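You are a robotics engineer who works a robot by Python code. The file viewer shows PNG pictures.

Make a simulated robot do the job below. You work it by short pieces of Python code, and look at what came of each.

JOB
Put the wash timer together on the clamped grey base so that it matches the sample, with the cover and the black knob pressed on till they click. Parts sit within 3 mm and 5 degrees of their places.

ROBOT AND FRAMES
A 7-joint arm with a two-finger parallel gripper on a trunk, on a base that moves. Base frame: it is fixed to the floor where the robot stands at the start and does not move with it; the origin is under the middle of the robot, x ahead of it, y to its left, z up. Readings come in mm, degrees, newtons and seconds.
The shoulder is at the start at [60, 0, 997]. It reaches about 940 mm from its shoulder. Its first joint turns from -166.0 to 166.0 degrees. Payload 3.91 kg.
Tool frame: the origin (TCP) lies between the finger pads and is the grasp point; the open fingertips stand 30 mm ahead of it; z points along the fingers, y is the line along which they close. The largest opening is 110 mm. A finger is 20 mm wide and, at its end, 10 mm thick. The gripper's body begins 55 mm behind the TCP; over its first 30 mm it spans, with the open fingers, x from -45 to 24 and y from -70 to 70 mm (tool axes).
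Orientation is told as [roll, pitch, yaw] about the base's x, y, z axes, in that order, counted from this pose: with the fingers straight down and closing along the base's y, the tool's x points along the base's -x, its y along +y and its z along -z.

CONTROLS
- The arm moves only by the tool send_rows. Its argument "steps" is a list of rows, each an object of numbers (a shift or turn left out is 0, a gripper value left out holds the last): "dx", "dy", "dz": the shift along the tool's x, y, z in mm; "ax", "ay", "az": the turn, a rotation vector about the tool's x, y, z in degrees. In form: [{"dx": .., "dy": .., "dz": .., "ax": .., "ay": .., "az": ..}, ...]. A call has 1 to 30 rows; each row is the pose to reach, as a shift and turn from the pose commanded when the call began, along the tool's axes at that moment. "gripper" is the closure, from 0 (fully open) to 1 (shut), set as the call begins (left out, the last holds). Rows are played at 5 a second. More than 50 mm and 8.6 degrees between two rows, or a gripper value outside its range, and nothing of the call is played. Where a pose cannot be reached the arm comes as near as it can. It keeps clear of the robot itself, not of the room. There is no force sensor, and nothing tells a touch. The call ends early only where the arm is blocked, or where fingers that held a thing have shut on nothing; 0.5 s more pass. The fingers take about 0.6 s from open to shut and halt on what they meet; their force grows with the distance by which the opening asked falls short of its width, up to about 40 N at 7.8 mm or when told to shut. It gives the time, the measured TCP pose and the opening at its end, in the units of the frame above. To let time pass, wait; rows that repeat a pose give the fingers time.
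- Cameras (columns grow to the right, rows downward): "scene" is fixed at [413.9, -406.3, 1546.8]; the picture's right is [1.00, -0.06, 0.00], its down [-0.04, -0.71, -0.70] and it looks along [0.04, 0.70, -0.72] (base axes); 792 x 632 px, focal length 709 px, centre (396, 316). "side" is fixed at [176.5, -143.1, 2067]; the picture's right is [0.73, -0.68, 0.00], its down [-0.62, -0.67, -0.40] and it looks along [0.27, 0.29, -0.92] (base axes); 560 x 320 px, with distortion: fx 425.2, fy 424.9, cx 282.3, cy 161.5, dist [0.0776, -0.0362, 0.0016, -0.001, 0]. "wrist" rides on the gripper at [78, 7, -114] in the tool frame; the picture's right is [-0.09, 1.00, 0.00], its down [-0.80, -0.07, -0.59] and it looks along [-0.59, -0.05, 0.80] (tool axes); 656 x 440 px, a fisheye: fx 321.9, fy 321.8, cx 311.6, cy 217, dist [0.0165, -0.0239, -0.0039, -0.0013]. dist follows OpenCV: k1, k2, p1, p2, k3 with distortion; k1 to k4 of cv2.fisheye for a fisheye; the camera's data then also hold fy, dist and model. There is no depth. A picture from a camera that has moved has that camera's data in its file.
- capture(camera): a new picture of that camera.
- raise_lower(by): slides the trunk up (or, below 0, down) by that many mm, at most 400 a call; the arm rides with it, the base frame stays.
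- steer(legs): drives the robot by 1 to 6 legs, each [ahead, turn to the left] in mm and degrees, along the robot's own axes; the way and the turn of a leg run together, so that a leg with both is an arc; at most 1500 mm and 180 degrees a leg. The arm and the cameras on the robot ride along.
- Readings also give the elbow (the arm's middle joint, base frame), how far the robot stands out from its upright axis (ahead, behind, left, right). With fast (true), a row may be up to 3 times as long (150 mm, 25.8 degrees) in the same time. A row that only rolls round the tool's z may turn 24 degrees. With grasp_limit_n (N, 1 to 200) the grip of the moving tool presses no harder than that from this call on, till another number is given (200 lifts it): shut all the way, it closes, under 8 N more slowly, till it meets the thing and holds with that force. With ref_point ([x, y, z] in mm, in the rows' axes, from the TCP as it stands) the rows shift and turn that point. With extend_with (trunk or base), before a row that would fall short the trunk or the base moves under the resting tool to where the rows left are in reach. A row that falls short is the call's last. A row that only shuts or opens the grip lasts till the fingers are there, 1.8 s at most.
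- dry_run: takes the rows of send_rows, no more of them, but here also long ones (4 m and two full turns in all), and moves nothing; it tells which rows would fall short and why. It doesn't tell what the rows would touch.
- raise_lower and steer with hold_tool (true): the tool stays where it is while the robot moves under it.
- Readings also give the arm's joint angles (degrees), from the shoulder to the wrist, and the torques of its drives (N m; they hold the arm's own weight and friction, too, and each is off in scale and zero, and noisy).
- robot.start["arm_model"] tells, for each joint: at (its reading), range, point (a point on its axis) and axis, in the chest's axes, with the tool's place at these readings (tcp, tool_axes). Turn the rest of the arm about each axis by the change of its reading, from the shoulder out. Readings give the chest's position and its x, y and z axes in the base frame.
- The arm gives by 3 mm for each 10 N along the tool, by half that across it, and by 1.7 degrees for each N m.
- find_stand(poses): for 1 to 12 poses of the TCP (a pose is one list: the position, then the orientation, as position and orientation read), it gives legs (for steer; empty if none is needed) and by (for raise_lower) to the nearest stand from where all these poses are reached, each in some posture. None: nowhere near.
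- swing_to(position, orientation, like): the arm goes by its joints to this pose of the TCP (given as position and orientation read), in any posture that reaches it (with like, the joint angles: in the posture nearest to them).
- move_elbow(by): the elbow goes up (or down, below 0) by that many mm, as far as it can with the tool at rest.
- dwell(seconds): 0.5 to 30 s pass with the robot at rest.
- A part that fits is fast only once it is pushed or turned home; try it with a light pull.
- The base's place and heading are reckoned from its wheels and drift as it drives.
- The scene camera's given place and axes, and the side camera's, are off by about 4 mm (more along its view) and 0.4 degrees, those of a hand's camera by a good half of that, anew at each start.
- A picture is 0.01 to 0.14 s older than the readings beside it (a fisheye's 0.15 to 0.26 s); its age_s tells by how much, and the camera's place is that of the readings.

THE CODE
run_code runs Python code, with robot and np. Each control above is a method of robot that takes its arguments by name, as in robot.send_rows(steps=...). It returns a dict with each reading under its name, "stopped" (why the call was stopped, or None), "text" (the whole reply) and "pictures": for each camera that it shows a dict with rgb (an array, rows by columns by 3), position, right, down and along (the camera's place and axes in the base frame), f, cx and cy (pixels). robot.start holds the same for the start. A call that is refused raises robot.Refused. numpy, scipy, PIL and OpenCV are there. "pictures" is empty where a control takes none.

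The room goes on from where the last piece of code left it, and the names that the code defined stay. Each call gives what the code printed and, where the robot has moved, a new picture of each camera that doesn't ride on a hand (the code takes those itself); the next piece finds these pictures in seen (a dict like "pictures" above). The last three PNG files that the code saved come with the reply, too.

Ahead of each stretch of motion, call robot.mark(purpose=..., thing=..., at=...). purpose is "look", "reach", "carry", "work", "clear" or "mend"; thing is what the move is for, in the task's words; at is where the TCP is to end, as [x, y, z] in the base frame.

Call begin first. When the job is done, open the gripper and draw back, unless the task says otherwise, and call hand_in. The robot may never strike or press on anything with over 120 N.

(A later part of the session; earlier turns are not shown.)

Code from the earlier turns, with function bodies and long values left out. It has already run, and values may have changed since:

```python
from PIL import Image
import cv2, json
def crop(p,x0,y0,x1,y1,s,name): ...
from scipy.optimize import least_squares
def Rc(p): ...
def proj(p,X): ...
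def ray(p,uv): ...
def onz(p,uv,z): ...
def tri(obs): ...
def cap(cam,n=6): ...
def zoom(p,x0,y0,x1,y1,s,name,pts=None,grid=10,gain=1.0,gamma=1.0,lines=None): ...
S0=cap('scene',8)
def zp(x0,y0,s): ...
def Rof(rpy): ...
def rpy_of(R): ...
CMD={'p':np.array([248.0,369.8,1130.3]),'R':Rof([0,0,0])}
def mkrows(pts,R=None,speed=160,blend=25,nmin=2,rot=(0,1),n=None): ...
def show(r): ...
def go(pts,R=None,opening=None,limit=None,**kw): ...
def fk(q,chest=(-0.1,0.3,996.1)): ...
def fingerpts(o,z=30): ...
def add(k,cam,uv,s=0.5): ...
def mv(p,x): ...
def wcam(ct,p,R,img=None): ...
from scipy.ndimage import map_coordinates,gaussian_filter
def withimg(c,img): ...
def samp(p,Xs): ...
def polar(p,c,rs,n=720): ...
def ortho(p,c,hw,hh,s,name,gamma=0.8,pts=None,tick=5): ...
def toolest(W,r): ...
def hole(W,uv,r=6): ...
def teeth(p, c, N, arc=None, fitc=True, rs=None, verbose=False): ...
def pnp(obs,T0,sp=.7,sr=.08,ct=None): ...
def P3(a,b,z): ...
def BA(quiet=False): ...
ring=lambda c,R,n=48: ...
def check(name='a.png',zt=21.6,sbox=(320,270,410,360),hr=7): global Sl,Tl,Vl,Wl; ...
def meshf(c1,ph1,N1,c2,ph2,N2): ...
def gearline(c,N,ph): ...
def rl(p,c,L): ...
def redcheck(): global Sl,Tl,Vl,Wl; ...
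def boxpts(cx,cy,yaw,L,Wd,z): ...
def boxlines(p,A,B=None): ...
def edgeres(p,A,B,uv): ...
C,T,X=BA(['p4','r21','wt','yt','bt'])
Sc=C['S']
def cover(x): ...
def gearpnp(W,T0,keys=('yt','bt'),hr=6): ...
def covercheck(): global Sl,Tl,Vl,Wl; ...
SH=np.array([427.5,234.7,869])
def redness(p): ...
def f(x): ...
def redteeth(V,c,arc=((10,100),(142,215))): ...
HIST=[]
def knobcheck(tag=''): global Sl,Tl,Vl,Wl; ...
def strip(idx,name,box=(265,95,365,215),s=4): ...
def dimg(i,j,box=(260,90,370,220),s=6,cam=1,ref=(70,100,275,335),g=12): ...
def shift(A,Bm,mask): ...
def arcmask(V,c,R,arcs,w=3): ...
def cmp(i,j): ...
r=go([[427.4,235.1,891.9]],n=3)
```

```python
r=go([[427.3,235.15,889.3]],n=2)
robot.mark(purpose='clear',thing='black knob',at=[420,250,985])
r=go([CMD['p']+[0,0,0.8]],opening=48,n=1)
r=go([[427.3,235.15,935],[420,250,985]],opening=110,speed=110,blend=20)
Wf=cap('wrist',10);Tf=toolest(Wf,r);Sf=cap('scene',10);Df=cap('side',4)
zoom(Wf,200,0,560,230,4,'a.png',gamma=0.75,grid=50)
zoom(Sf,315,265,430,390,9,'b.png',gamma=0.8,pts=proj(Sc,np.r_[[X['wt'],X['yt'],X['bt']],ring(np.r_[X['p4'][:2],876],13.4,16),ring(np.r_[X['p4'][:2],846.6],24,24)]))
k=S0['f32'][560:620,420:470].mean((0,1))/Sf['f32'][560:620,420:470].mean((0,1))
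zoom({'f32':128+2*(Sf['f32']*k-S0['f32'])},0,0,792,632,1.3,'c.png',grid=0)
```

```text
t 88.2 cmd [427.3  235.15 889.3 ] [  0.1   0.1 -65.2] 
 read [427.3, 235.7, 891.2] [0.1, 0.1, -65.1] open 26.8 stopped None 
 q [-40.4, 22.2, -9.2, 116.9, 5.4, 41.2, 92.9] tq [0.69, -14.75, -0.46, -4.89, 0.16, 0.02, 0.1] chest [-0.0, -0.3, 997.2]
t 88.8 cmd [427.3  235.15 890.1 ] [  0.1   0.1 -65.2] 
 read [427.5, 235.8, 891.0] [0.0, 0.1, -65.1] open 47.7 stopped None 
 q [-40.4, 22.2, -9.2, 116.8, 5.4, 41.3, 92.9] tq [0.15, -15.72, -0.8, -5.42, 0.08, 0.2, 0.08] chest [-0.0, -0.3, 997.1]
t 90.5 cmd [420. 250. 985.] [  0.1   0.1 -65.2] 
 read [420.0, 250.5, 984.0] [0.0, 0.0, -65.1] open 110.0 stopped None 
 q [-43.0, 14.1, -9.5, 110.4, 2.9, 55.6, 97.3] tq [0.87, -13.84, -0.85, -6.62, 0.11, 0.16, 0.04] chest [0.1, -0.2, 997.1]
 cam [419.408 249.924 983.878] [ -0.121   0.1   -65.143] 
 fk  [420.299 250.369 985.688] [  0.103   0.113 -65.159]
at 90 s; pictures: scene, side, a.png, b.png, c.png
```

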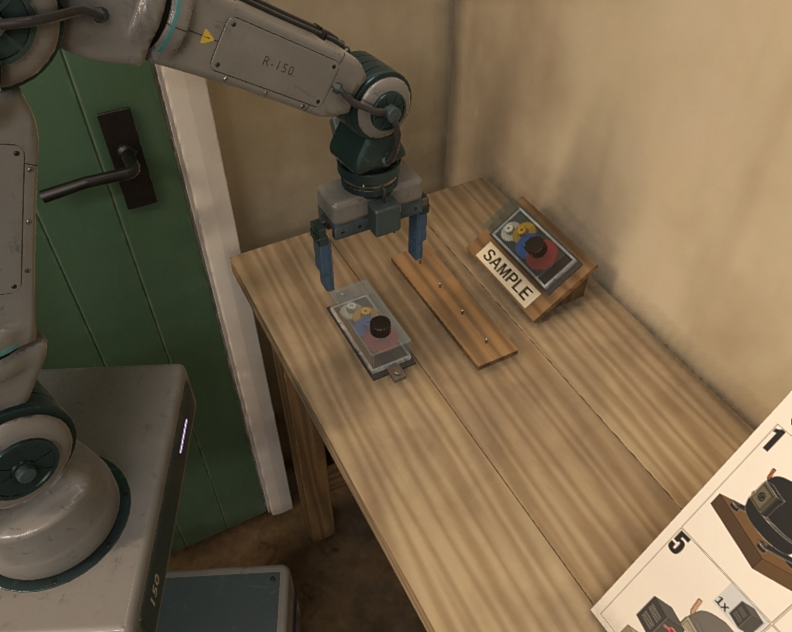

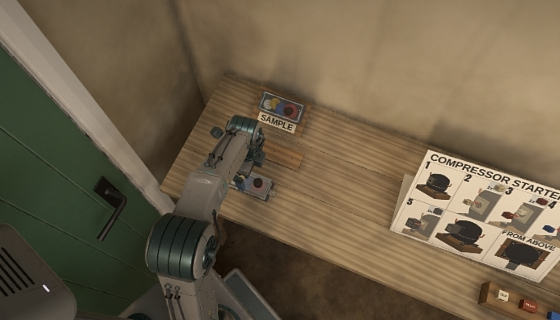

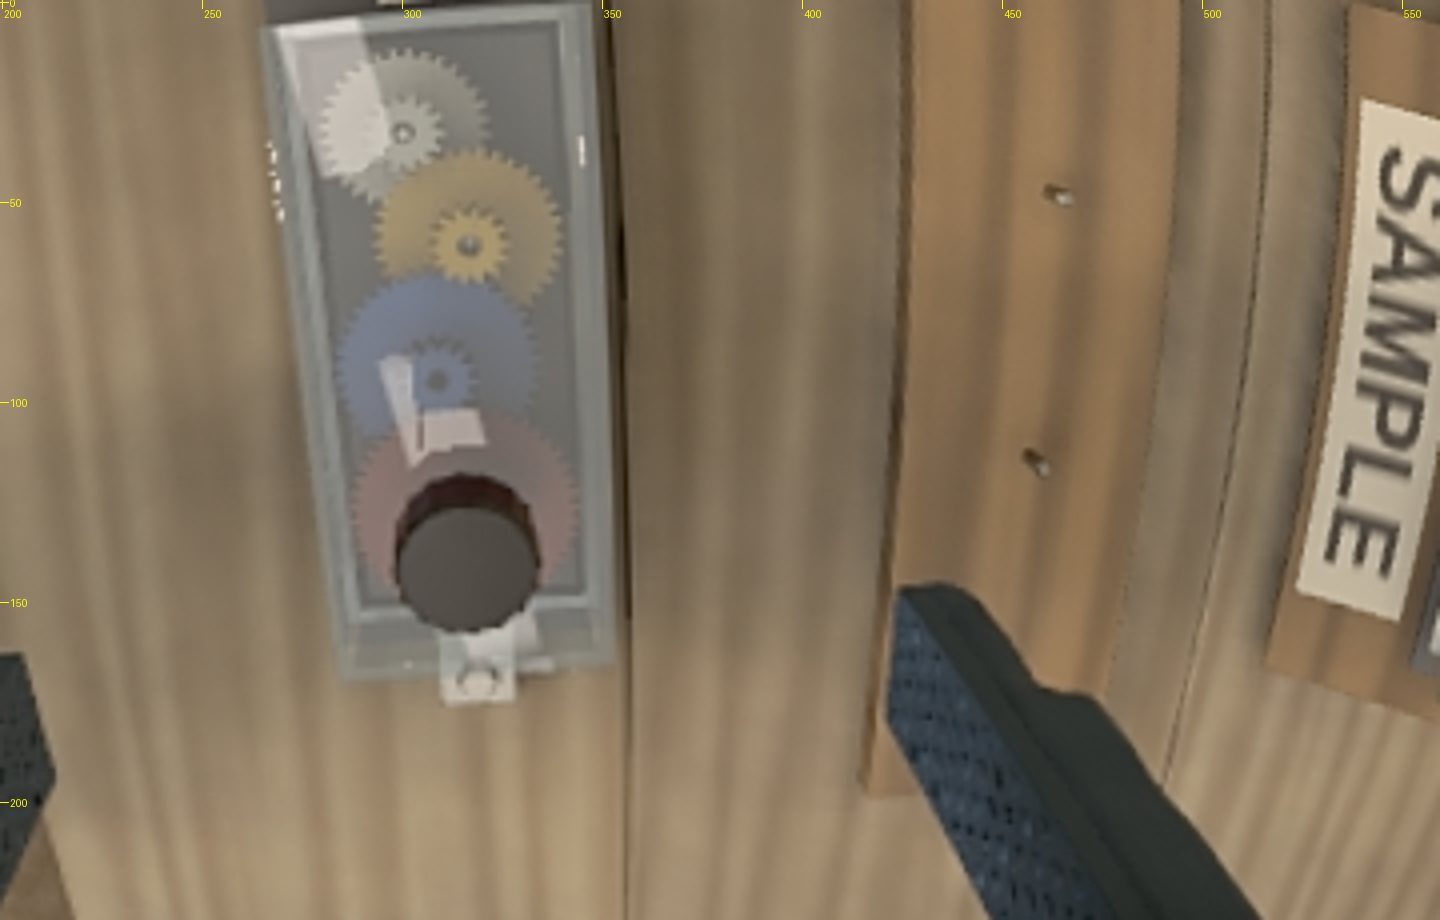

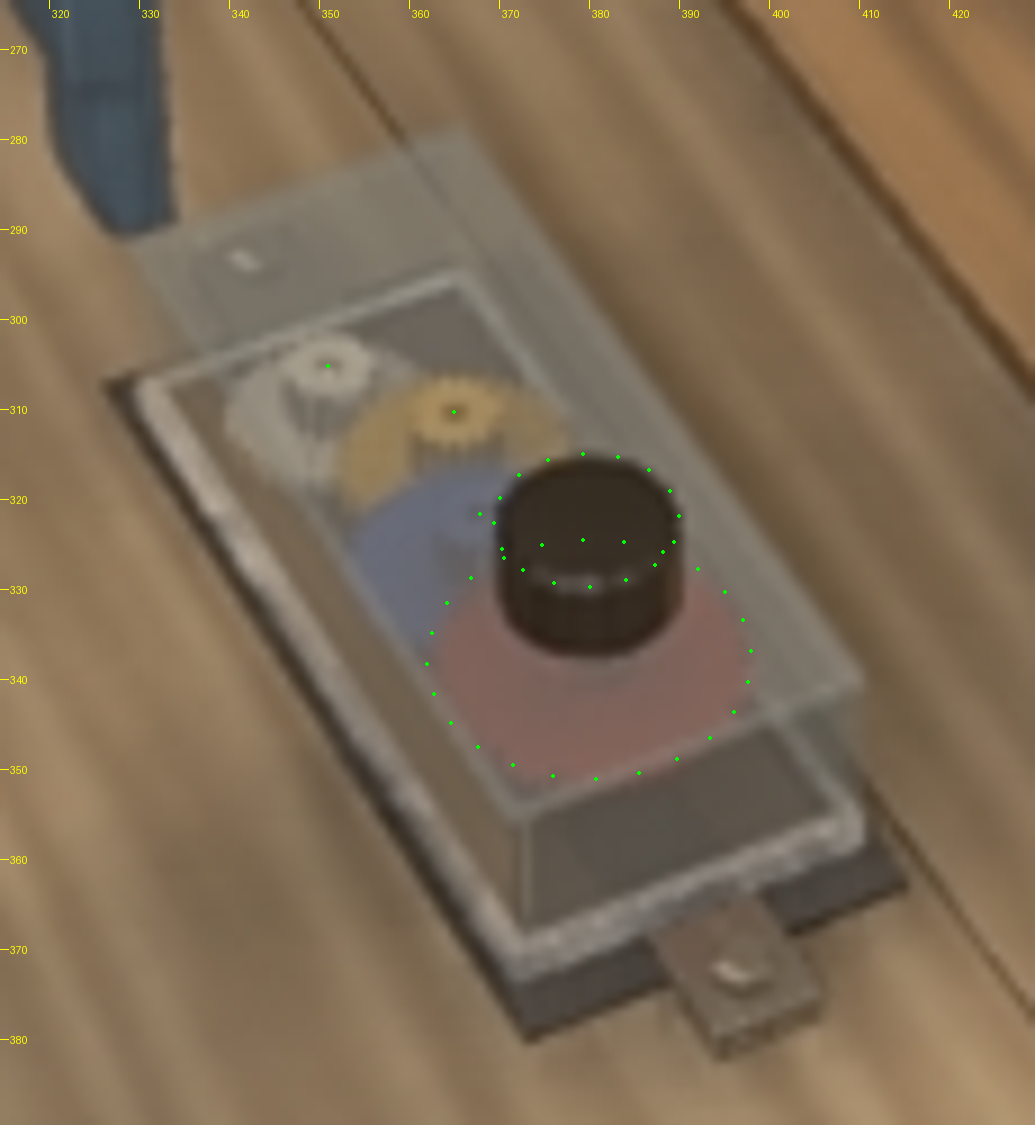

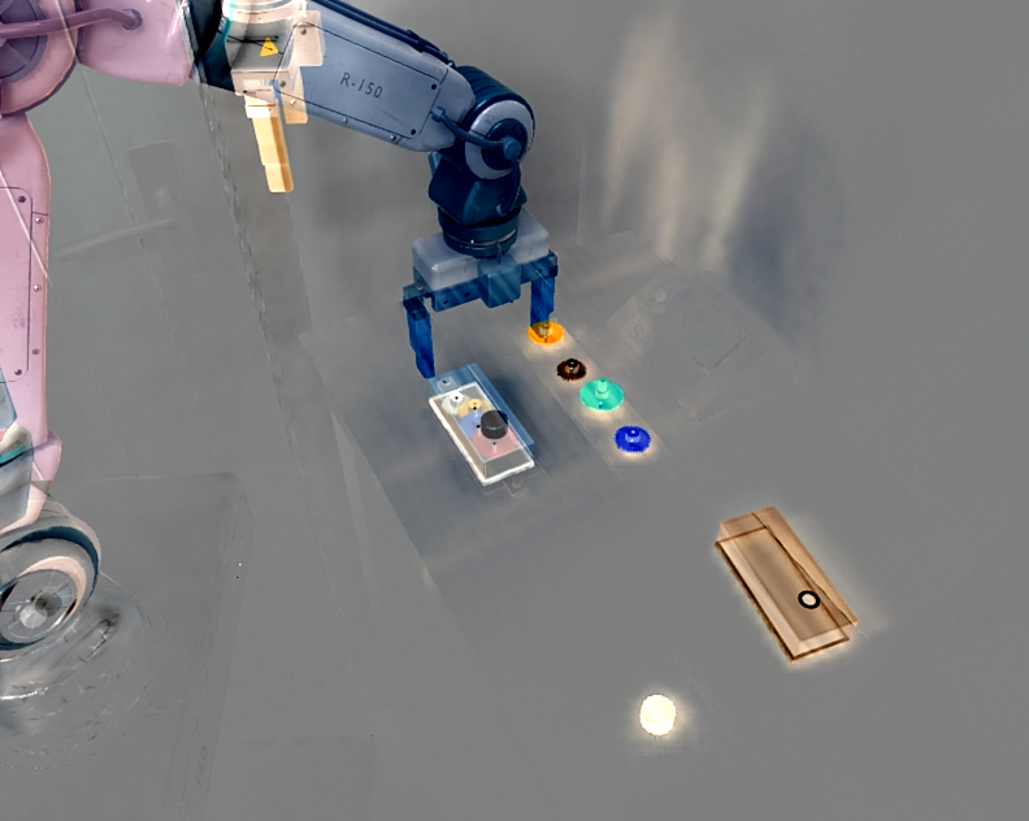

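Request:
hand_in()

```text
Handed in.
```

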